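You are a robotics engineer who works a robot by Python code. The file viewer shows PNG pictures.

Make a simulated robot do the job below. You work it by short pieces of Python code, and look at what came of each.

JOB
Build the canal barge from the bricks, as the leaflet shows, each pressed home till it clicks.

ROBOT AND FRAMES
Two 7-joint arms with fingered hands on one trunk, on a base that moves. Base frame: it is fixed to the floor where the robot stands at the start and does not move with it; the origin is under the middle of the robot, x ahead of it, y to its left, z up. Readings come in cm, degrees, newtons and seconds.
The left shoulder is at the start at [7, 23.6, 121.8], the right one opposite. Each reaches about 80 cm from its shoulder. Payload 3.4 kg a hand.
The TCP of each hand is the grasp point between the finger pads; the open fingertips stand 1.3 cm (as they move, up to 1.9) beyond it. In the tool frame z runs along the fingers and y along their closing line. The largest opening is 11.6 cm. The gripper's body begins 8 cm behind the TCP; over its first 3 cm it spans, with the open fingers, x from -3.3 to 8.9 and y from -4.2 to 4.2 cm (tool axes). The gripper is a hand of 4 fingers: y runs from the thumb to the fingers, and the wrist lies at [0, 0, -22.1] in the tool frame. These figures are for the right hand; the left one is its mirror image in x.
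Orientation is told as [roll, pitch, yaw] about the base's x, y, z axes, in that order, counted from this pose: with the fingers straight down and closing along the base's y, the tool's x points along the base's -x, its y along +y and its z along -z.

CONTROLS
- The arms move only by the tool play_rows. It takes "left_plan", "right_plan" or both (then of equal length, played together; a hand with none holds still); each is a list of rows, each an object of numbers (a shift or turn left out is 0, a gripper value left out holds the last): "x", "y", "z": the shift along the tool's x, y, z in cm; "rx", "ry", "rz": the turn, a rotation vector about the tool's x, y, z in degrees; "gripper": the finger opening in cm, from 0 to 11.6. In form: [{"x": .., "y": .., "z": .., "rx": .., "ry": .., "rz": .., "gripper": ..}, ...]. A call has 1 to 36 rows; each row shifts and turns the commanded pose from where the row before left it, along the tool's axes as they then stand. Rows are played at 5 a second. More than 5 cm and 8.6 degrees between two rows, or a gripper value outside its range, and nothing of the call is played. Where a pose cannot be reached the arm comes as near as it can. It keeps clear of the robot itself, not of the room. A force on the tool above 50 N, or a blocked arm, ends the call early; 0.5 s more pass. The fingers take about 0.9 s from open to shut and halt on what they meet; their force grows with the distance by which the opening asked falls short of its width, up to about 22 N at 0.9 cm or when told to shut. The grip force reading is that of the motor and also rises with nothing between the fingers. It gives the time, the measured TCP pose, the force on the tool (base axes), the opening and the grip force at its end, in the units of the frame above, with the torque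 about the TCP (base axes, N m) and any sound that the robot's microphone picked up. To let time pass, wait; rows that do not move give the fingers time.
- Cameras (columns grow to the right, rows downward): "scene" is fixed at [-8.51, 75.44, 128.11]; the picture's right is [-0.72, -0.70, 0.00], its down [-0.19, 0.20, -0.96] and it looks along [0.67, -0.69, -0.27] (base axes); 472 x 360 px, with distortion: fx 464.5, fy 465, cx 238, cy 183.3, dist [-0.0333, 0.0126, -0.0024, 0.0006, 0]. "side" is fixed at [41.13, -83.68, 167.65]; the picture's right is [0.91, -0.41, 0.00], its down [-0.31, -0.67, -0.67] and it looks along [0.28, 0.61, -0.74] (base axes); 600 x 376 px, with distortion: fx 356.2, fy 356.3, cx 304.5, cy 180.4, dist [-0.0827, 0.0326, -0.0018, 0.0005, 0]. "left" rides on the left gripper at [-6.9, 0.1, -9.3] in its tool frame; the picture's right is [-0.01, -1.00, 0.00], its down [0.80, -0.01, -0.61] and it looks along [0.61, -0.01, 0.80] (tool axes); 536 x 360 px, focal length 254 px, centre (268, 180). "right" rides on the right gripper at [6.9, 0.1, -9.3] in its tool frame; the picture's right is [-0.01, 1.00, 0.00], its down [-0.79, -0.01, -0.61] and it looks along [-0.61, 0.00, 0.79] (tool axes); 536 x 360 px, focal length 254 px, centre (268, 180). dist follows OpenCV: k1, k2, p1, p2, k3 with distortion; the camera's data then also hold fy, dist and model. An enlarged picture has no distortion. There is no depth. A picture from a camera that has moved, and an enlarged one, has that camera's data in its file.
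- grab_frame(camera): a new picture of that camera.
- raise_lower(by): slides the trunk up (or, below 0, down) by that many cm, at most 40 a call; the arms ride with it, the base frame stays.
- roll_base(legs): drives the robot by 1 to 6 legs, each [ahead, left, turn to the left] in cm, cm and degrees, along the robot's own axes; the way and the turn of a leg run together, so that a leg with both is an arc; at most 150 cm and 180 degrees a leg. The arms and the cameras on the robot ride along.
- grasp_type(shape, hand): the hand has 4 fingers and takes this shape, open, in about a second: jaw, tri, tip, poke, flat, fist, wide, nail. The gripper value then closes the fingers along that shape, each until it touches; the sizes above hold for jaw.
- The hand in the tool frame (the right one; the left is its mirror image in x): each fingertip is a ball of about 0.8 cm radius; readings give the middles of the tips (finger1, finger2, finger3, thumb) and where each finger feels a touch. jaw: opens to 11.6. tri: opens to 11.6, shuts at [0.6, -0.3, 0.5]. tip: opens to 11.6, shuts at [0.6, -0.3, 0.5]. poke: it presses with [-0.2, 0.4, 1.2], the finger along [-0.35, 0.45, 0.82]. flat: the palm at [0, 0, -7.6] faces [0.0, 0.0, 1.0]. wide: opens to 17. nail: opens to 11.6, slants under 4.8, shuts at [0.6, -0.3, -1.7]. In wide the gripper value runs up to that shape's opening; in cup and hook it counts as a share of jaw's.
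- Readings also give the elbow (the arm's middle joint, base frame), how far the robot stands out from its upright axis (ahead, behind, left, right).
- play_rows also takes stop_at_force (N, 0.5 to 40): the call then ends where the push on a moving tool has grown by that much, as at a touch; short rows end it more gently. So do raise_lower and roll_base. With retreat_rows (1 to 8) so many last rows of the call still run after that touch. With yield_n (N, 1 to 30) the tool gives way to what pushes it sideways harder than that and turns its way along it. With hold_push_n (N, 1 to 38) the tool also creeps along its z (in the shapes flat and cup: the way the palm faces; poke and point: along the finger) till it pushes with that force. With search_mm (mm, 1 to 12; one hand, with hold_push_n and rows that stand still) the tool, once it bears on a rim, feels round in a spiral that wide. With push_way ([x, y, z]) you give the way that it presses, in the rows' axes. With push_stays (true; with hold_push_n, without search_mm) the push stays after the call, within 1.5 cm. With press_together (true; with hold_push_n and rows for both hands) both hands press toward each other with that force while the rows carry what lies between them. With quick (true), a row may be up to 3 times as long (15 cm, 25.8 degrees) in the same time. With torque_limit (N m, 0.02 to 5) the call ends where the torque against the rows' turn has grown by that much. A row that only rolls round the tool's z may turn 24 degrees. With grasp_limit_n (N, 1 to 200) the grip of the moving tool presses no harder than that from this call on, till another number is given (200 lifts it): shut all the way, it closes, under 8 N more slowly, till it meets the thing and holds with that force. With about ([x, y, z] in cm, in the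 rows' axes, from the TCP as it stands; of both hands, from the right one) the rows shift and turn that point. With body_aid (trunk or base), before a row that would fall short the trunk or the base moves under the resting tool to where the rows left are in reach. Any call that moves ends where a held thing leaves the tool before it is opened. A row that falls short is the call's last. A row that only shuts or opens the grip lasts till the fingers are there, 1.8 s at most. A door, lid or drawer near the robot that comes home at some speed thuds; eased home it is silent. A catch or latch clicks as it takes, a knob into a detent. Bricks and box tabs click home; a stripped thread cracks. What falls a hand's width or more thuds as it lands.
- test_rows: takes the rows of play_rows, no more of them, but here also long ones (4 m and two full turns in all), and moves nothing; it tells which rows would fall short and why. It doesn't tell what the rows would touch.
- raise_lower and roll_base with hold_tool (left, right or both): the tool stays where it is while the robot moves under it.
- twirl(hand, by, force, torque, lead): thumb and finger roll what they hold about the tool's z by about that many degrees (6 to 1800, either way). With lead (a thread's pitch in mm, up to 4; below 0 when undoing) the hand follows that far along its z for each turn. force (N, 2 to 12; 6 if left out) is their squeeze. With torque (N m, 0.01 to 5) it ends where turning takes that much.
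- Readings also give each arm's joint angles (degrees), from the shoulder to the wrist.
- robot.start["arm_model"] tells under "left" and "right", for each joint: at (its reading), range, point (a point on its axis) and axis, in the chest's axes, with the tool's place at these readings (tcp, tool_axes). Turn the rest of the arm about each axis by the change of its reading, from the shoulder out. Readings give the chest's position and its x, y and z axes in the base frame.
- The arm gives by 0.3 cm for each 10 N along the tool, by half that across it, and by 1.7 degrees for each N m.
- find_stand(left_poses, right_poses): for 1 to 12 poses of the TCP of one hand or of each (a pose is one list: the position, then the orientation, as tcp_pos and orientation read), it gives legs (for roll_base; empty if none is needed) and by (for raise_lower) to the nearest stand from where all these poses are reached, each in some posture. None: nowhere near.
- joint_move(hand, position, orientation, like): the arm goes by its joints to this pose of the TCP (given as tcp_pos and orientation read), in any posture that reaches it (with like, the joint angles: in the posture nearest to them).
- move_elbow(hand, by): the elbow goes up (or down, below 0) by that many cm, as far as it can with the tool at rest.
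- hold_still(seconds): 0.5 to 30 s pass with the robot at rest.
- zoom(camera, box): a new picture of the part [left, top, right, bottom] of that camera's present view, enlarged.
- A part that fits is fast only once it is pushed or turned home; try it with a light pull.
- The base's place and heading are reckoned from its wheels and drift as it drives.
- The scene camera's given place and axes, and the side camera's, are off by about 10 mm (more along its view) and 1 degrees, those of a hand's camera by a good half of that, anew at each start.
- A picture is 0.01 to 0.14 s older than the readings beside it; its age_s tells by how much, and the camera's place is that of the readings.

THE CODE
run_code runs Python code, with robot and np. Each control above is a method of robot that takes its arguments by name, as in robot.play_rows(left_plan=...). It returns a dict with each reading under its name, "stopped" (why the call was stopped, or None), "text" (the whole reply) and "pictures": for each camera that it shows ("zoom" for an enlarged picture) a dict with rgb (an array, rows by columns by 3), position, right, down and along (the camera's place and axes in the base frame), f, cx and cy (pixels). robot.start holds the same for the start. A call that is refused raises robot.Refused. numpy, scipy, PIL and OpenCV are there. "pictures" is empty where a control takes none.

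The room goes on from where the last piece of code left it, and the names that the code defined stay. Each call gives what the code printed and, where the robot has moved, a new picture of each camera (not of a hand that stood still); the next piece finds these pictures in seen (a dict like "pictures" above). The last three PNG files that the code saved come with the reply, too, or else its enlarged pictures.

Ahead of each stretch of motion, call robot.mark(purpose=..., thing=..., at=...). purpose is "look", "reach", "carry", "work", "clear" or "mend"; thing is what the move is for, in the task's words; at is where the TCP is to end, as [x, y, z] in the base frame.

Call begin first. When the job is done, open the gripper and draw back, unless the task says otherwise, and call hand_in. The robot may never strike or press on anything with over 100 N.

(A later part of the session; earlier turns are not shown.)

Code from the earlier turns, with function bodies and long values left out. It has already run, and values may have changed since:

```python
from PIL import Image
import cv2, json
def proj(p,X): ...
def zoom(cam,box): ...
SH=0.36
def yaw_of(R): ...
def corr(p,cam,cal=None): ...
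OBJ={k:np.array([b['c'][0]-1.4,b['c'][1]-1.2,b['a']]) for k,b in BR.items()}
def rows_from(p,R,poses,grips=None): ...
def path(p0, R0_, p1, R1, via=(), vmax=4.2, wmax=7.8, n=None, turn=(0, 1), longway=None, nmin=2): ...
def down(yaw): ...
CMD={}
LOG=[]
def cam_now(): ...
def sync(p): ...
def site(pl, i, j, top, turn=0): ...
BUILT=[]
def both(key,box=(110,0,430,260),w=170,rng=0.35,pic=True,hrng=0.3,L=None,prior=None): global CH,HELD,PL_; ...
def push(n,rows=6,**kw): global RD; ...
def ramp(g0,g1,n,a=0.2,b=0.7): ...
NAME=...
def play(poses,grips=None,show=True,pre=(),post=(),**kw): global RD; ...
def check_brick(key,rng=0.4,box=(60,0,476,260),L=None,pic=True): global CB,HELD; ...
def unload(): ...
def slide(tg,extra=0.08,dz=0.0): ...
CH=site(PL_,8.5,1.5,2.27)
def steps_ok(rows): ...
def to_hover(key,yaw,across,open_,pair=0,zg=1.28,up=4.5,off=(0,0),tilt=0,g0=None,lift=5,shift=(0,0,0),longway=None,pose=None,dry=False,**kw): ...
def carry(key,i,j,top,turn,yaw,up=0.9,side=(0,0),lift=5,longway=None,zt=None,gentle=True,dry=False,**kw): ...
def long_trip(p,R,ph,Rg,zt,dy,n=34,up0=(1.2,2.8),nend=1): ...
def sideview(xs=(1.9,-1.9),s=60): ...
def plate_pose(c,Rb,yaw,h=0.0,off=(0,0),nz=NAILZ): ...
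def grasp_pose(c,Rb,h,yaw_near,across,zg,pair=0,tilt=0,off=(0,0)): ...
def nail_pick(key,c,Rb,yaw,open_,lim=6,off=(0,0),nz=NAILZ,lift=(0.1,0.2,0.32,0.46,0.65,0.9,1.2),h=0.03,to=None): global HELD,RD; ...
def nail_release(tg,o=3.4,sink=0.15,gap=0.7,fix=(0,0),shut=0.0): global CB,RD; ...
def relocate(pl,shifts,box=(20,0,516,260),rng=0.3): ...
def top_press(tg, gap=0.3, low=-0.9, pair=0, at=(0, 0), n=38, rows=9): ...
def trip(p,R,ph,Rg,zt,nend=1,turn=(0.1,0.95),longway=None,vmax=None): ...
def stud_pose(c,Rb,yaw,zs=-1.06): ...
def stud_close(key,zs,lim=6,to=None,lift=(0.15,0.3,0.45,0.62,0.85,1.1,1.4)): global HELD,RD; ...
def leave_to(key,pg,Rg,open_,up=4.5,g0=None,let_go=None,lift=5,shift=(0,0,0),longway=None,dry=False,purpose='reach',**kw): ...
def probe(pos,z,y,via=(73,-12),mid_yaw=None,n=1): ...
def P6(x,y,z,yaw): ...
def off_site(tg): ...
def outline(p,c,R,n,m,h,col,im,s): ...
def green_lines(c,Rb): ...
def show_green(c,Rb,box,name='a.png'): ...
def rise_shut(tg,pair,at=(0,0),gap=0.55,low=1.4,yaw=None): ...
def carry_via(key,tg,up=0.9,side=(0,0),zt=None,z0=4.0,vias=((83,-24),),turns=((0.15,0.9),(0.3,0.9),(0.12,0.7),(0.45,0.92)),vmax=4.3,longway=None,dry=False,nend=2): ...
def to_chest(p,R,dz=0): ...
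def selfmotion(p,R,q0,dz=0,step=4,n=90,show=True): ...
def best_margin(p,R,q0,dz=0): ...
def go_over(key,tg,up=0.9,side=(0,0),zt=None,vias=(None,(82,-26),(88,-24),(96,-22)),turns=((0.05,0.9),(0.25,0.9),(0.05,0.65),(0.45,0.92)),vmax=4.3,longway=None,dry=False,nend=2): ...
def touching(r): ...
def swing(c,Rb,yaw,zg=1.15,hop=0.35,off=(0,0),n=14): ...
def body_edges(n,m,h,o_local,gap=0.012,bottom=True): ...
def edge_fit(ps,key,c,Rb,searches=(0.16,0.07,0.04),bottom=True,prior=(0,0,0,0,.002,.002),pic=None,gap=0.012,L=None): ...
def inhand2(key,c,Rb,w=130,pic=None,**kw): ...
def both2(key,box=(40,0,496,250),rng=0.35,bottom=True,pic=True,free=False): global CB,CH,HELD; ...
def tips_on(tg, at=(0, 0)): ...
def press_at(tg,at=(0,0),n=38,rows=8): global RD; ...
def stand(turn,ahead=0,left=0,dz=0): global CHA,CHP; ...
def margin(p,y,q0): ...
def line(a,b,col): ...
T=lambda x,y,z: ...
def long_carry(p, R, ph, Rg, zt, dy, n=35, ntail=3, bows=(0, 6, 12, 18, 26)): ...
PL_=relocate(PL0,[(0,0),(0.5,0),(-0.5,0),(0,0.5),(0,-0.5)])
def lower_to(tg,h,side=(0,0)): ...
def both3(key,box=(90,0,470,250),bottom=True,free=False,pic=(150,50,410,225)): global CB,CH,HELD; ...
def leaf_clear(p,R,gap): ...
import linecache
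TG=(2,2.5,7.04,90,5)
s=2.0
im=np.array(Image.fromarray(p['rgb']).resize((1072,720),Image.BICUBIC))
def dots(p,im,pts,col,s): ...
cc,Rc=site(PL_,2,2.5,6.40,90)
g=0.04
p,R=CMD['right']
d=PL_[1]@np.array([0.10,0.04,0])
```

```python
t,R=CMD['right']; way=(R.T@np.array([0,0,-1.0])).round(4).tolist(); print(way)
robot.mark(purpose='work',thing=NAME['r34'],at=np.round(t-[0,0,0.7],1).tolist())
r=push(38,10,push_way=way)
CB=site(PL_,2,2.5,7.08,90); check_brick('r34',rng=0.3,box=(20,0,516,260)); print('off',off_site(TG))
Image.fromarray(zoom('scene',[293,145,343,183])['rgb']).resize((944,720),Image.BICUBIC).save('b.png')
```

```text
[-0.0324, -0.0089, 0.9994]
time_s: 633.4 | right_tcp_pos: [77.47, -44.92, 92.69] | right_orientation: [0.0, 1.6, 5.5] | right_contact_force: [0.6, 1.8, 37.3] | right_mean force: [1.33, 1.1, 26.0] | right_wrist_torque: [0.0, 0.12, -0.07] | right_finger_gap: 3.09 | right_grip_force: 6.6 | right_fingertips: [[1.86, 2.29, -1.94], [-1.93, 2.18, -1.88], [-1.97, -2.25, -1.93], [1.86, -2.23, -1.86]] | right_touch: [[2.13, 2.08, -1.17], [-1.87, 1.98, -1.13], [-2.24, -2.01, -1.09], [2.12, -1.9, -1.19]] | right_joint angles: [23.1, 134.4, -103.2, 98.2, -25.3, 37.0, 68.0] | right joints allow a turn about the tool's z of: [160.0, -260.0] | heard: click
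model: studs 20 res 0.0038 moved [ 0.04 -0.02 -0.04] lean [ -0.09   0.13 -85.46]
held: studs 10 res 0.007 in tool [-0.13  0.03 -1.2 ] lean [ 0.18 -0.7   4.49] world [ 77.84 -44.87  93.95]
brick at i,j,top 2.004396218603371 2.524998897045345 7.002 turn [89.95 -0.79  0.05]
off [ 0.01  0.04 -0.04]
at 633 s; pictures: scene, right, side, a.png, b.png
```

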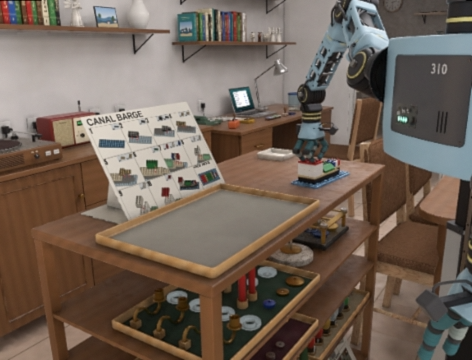

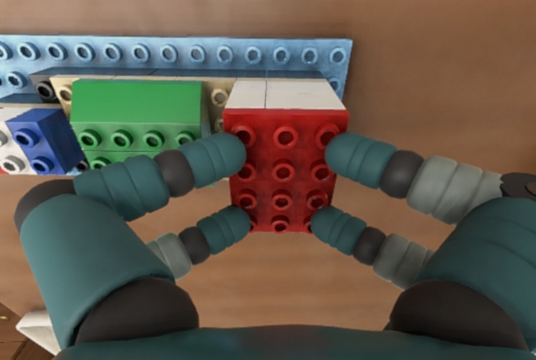

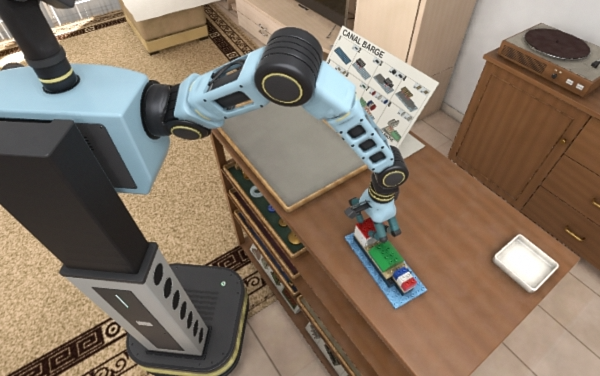

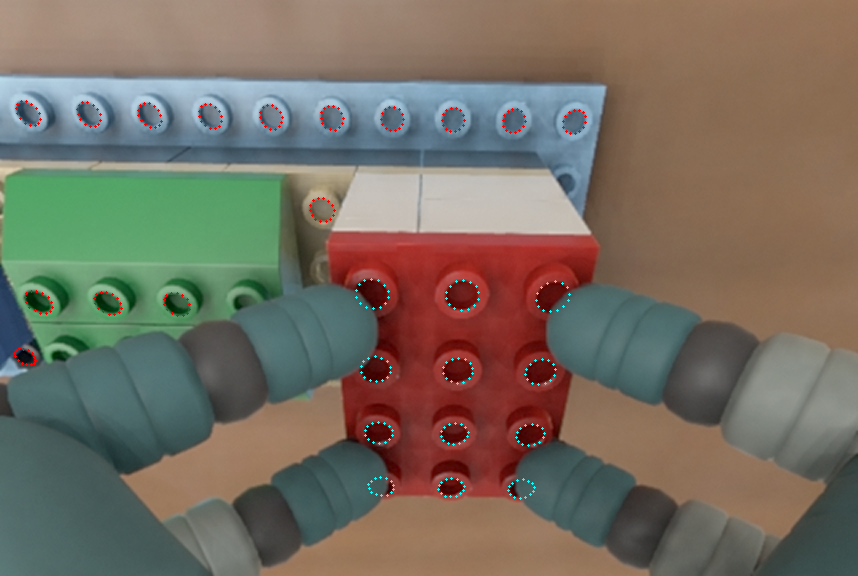

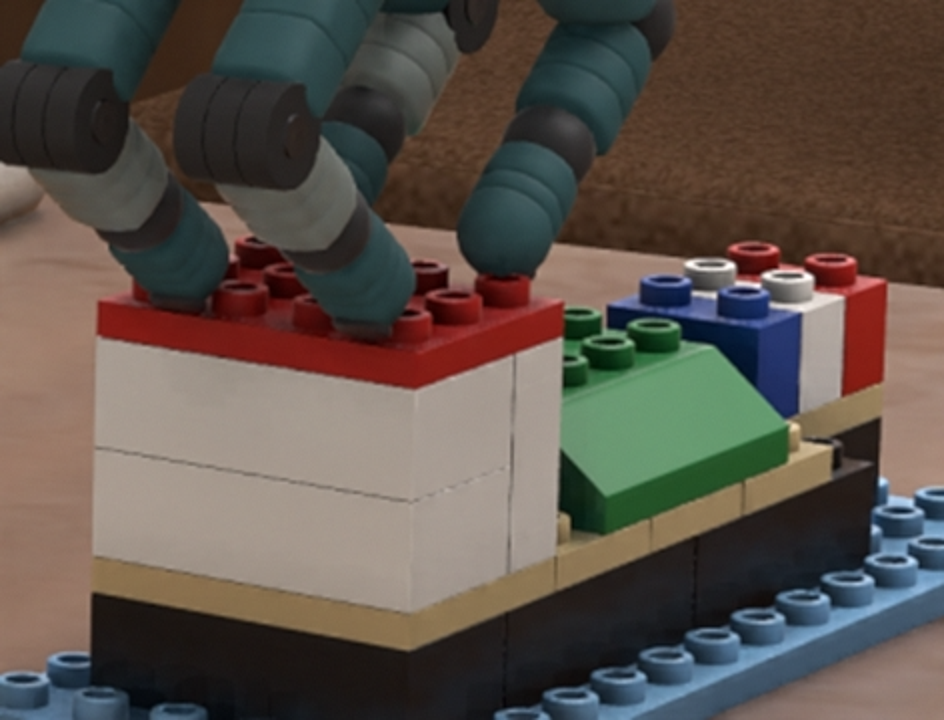

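```python
BUILT.append(dict(key='r34',i=(1,3),j=(1,4),top=7.04)); OBJ.pop('r34')
pa,R=sync(cam_now()); unload(); p,R=CMD['right']
pre=[(p+(pa-p)*.5,R),(p+(pa-p)*.9,R),(pa+[0,0,.15],R),(pa+[0,0,.5],R),(pa+[0,0,1.2],R)]
best=None
for end,yaw in (((77,-30,106),15),((79,-30,105),15),((80,-28,104),20),((81,-28,102),20)):
    end=np.array(end,float); Q=path(pre[-1][0],R,end,down(yaw),via=[pa+[0,0,7]],vmax=3.2,turn=(0.2,1))
    tr=robot.test_rows(right_plan=rows_from(p,R,pre+Q))['text']; print(end,tr[:90],min(leaf_clear(q,Rq,11.6)[0] for q,Rq in Q))
    if tr.startswith('every'): best=Q; break
assert best is not None
robot.mark(purpose='clear',thing=NAME['r34'],at=end.round(1).tolist())
r=play(pre,[None,3.7,3.7,3.7,3.7])
if not touching(r) and abs(r['right_contact_force'][2])<2:
    r=play(best,ramp(3.7,11.6,len(best),0.35,0.9),grasp_limit_n=200)
Image.fromarray(zoom('scene',[290,145,350,191])['rgb']).resize((1180,900),Image.BICUBIC).save('a.png')
Image.fromarray(zoom('side',[325,208,445,312])['rgb']).resize((1200,752),Image.BICUBIC).save('b.png')
```

```text
[ 77. -30. 106.] right hand would fall short: row 10, 11, 12, 13, 14 (row 10: joint 1, 2 at its end (1 is a 20.0
[ 79. -30. 105.] right hand would fall short: row 10, 11, 12, 13, 14 (row 10: joint 2 at its end (1 is at t 20.0
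[ 80. -28. 104.] every row is in reach
right fingertips at the last pose, as now bent (base frame): [[77.5, 19.0
time_s: 635.1 | right_tcp_pos: [77.69, -44.95, 93.89] | right_orientation: [0.5, 1.9, 5.7] | right_contact_force: [0.6, -0.2, 0.5] | right_wrist_torque: [0.02, 0.01, 0.01] | right_finger_gap: 3.62 | right_grip_force: 0.1 | right_fingertips: [[1.9, 2.49, -1.73], [-1.94, 2.52, -1.73], [-1.89, -2.46, -1.71], [1.93, -2.48, -1.58]] | right_joint angles: [22.1, 137.5, -102.0, 100.3, -24.9, 38.3, 67.6] | right joints allow a turn about the tool's z of: [160.0, -260.0]
   reading - command [ 0.01 -0.04 -0.06] [0.21 0.43 0.16]
time_s: 637.6 | right_tcp_pos: [79.95, -28.15, 104.09] | right_orientation: [0.3, 0.4, 20.1] | right_contact_force: [0.0, 1.3, -0.1] | right_wrist_torque: [0.0, 0.0, 0.0] | right_finger_gap: 11.6 | right_grip_force: 0.1 | right_fingertips: [[1.82, 6.62, 0.55], [-1.95, 6.61, 0.43], [-1.88, -6.56, 0.48], [1.94, -6.57, 0.41]] | right_joint angles: [38.3, 143.5, -70.2, 114.5, -57.5, 62.4, 102.2] | right joints allow a turn about the tool's z of: [80.0, -280.0]
   reading - command [-0.05 -0.15  0.09] [0.14 0.48 0.1 ]
at 638 s; pictures: scene, right, side, a.png, b.png
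```

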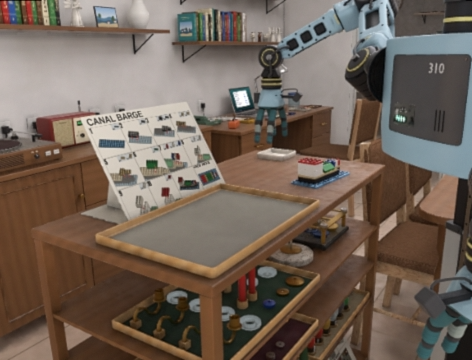

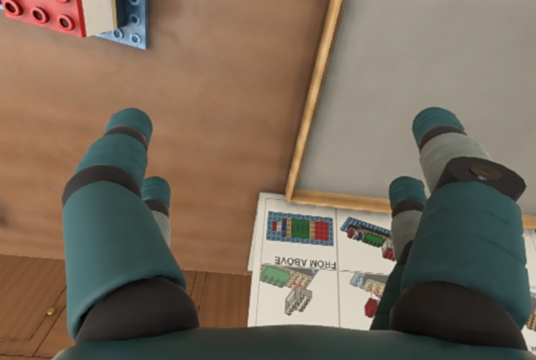

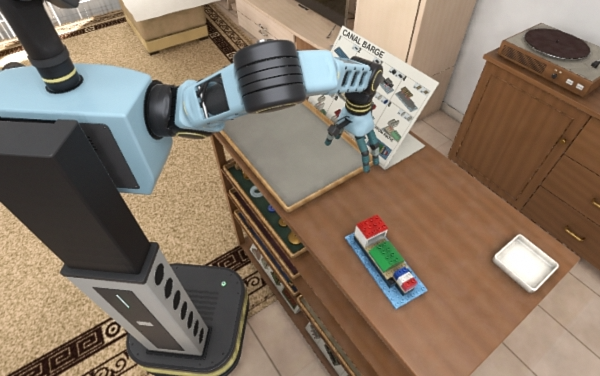

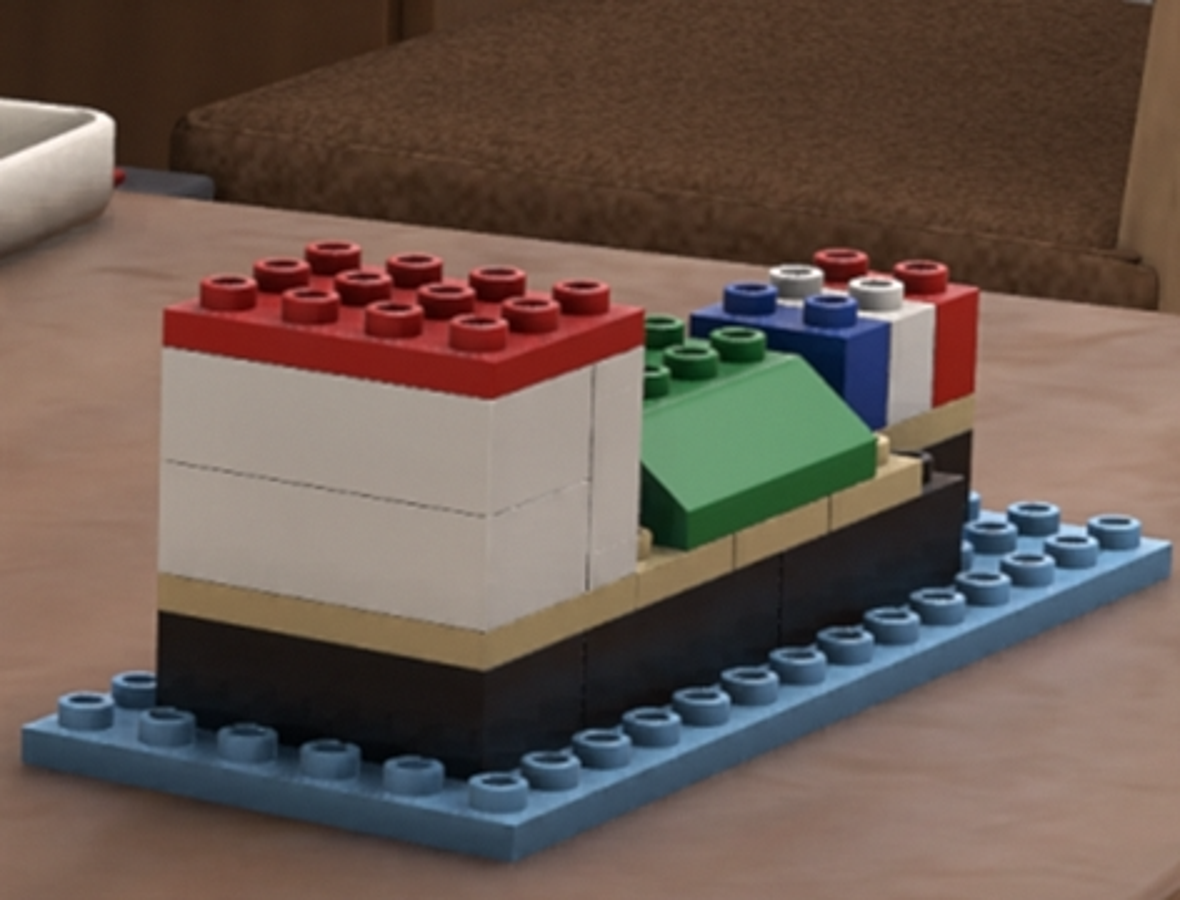

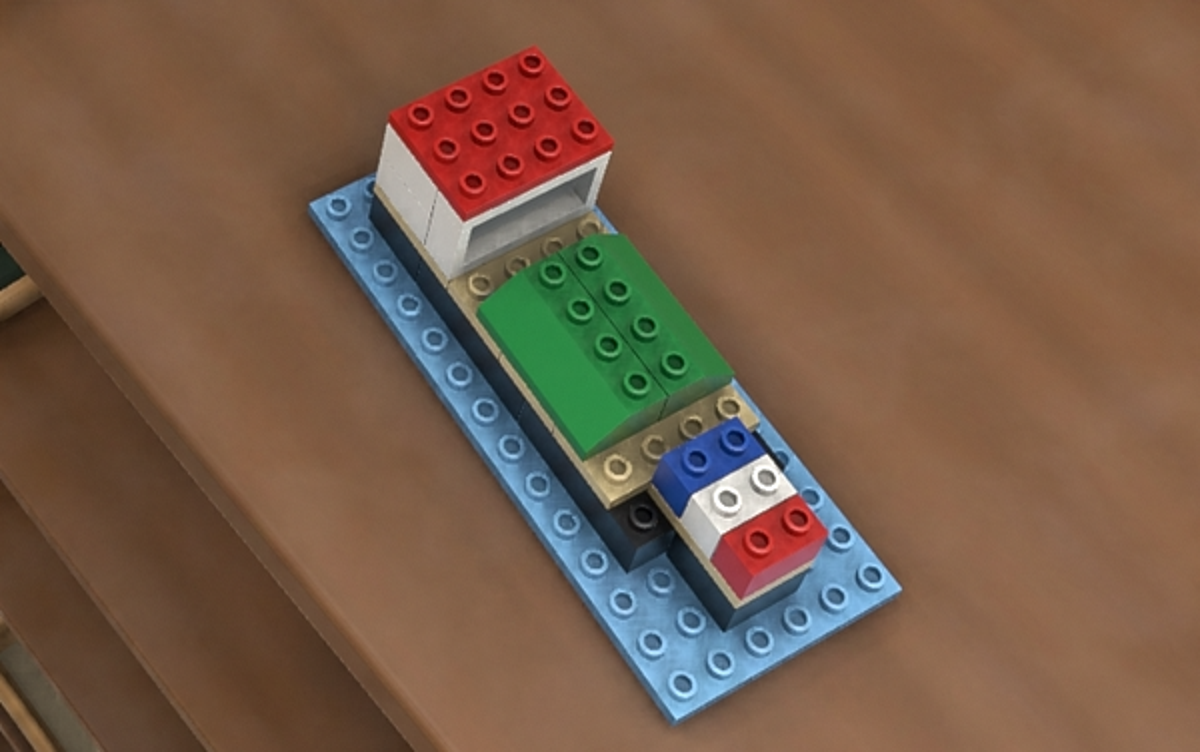

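```python
z=zoom('right',[258,200,400,262])['rgb']; Image.fromarray(z[::-1,::-1].copy()).resize((1072,720),Image.BICUBIC).save('a.png')
s0=robot.start['pictures']; now={k:robot.grab_frame(camera=k)['pictures'][k]['rgb'] for k in ('side','scene')}
Image.fromarray(np.vstack([s0['side']['rgb'],now['side']])).resize((900,1128),Image.BICUBIC).save('b.png')
Image.fromarray(np.hstack([s0['scene']['rgb'],now['scene']])).resize((1416,540),Image.BICUBIC).save('c.png')
print('plate centre now',PL_[0],'moved',np.linalg.norm(PL_[0][:2]-np.array([79.98,-53.15])),'yaw',yaw_of(PL_[1]),len(BUILT))
print([ (r['time_s'],r.get('heard')) for r in LOG if r.get('heard')])
print('max force',max(np.linalg.norm(r['right_contact_force']) for r in LOG))
```

```text
plate centre now [ 78.36 -52.03  86.93] moved 1.9689035207270145 yaw -85.4563300837014 20
[(60.1, 'click'), (92.1, 'click'), (120.9, 'click'), (175.4, 'click'), (199.7, 'click'), (234.9, 'click'), (273.7, 'click'), (302.0, 'click'), (324.5, 'click'), (351.3, 'click'), (416.3, 'click'), (441.2, 'click'), (471.9, 'click'), (511.9, 'click'), (538.0, 'click'), (563.2, 'click'), (586.8, 'click'), (611.5, 'click'), (633.4, 'click')]
max force 39.4280357106463
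at 638 s; pictures: a.png, b.png, c.png
```

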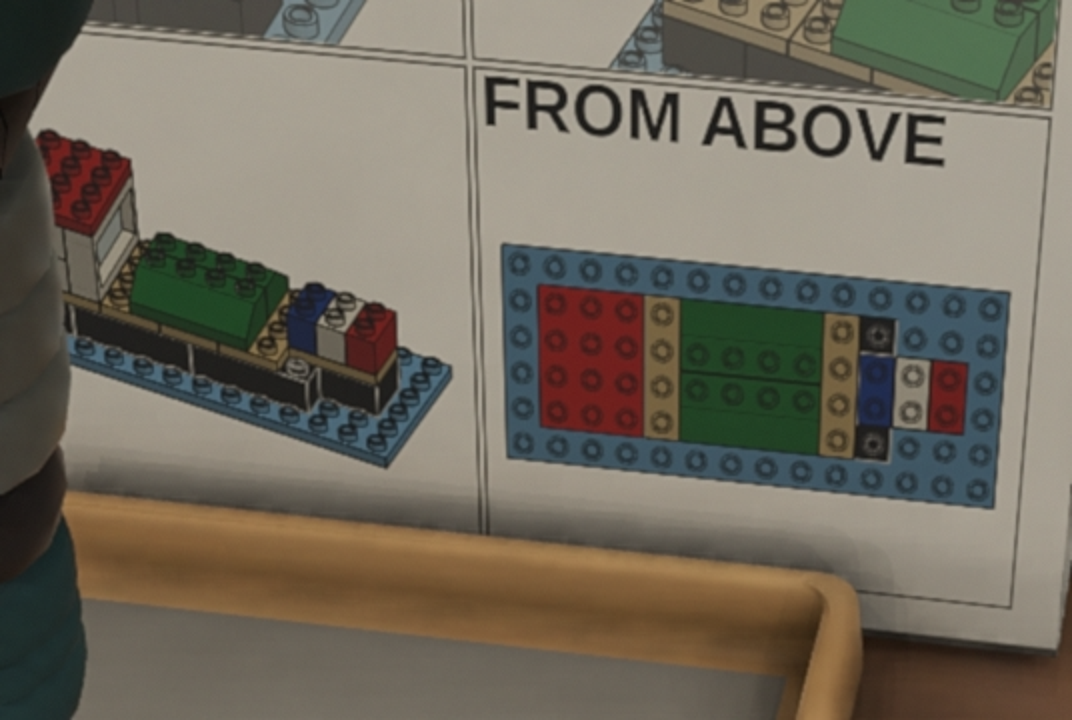

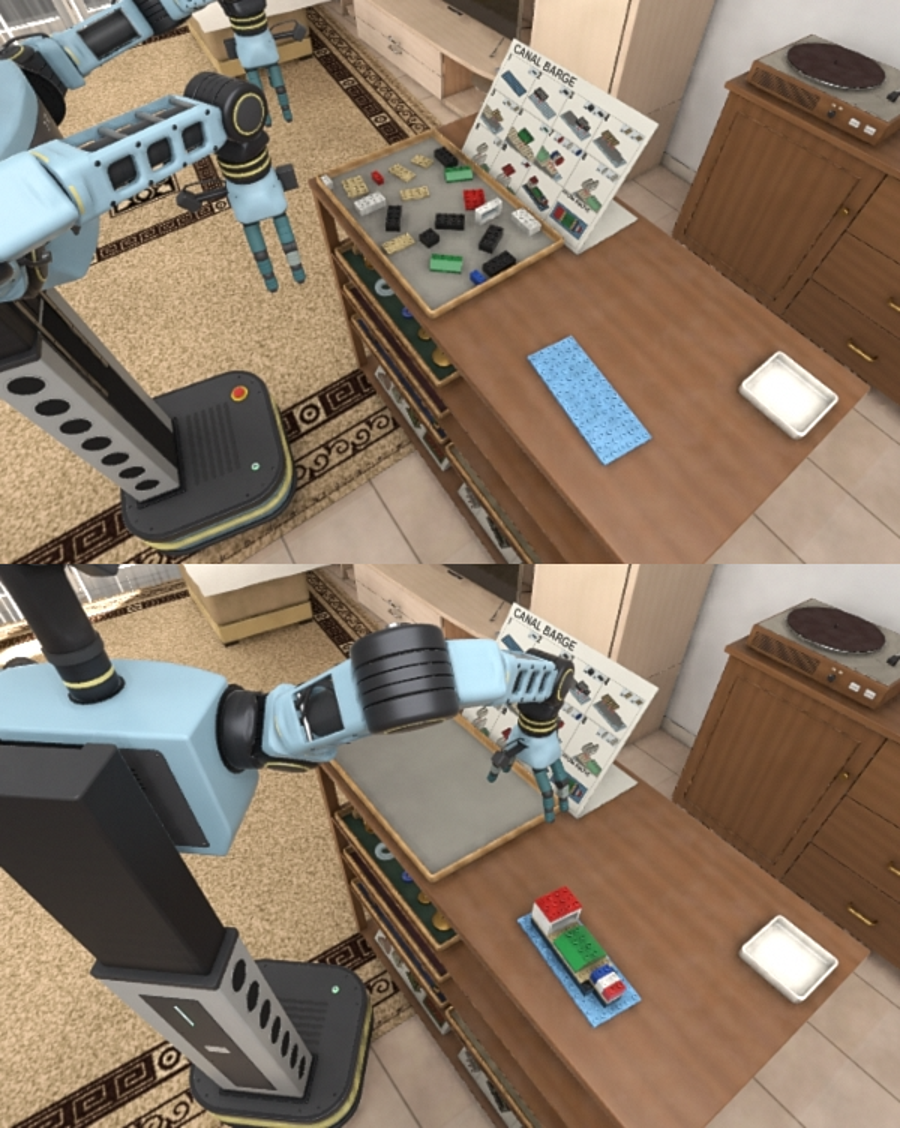

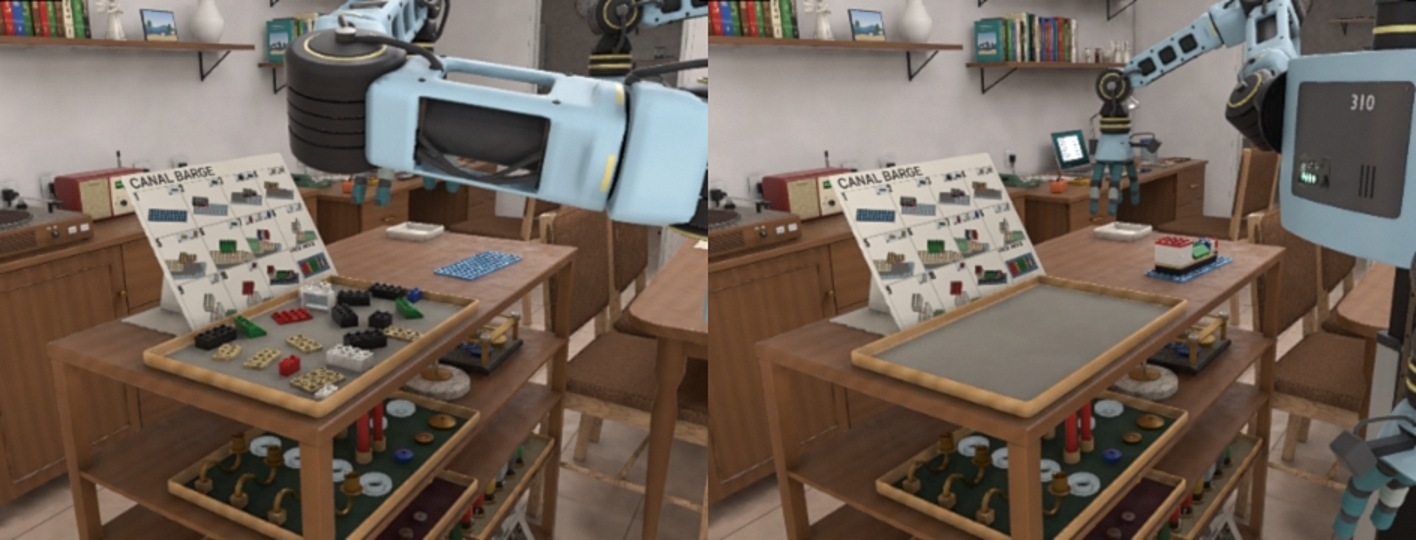

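```python
for r in LOG:
    if r['time_s']<62: print(r['time_s'],r['right_tcp_pos'],'F',r['right_contact_force'],r.get('heard'),'click' in r['text'])
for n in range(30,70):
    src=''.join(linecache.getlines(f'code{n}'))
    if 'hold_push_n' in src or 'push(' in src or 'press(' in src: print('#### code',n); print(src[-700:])
Image.fromarray(zoom('scene',[295,168,340,190])['rgb']).resize((1180,900),Image.BICUBIC).save('a.png')
```

```text
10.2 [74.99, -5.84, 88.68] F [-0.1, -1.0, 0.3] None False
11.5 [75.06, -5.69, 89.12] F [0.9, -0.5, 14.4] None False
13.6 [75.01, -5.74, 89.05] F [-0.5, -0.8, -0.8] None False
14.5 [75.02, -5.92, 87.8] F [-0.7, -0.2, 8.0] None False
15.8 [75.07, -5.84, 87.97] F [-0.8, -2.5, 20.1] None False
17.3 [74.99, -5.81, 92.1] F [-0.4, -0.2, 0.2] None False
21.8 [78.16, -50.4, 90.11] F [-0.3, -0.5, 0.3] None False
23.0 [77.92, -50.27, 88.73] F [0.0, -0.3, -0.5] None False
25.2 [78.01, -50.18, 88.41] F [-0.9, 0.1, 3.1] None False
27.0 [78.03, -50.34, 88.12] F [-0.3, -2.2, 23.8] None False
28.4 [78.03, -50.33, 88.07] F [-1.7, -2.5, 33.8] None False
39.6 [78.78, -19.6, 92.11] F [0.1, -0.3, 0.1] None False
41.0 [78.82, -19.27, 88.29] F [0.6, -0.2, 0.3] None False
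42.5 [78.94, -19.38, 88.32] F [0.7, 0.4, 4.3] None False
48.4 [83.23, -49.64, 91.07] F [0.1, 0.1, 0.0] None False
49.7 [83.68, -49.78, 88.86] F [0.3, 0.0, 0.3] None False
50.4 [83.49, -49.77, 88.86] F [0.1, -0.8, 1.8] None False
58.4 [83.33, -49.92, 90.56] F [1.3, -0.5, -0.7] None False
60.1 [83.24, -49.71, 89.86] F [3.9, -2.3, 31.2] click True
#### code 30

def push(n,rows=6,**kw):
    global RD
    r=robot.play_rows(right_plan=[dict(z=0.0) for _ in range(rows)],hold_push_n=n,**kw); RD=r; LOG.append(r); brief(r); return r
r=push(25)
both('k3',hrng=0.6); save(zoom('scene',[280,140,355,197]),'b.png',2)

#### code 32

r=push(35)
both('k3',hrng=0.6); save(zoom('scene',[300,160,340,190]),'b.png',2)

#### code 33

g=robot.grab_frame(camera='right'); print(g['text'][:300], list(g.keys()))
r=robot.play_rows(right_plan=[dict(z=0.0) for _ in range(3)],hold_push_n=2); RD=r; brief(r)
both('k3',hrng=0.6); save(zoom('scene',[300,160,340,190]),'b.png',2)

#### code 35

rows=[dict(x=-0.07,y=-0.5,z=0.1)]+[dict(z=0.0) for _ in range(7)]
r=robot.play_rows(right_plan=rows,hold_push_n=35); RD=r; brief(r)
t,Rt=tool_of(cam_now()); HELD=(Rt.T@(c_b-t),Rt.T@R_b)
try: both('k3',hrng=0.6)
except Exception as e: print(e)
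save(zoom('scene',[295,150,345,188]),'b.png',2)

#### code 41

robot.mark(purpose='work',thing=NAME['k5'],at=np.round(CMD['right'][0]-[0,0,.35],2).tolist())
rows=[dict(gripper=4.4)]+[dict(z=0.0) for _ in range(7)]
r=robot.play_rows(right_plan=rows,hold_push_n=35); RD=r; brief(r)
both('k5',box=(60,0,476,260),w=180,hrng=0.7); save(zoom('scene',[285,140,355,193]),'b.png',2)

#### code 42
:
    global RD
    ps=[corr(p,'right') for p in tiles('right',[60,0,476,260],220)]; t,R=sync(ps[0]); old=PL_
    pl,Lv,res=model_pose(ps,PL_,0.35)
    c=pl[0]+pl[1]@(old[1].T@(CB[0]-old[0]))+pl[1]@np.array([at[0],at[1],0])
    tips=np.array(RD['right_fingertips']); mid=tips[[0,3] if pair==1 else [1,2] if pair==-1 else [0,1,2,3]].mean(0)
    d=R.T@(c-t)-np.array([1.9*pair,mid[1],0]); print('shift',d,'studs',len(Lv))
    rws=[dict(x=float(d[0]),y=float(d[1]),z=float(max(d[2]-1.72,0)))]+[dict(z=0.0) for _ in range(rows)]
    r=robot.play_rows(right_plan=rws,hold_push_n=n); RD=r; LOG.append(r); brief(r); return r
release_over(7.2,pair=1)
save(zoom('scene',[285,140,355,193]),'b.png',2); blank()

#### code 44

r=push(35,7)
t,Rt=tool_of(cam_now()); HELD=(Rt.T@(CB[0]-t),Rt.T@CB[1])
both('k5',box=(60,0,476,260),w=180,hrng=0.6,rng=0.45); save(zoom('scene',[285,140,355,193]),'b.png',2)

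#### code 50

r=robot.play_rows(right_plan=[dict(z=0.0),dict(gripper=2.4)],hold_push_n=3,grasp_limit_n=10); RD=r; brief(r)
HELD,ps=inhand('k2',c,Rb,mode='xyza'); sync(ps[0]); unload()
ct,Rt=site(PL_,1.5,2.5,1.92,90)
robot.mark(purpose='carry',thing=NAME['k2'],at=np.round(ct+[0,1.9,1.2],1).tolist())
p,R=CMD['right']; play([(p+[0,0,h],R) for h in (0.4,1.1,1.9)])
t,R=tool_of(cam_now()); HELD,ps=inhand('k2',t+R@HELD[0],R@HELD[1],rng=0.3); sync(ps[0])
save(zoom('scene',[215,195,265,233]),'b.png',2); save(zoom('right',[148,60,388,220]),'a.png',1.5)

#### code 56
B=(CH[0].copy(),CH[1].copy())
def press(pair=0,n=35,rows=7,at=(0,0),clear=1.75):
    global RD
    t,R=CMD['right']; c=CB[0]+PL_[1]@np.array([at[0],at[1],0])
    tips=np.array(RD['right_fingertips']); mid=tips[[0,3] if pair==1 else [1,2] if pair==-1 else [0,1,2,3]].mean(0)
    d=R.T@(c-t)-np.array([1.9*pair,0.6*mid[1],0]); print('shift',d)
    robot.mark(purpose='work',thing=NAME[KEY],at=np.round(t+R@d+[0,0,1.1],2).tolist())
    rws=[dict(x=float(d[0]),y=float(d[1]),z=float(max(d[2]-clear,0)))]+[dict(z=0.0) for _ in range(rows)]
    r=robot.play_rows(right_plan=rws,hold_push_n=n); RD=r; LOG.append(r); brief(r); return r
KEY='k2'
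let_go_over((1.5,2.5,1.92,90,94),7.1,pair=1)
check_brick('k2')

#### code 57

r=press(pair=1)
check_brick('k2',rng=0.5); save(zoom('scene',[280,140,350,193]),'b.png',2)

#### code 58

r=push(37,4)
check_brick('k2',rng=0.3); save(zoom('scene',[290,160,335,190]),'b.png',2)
at 638 s; pictures: a.png
```

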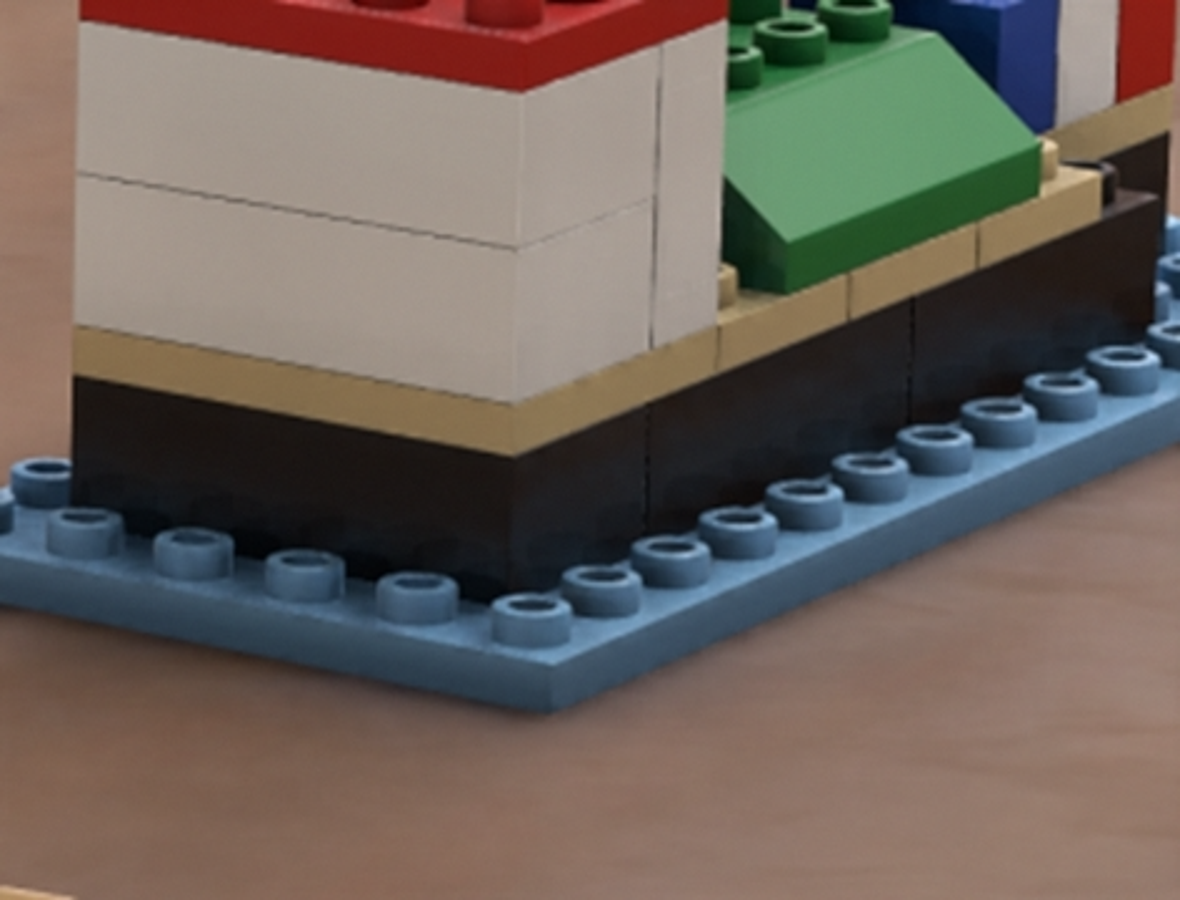

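Request:
hand_in()

```text
Handed in.
```

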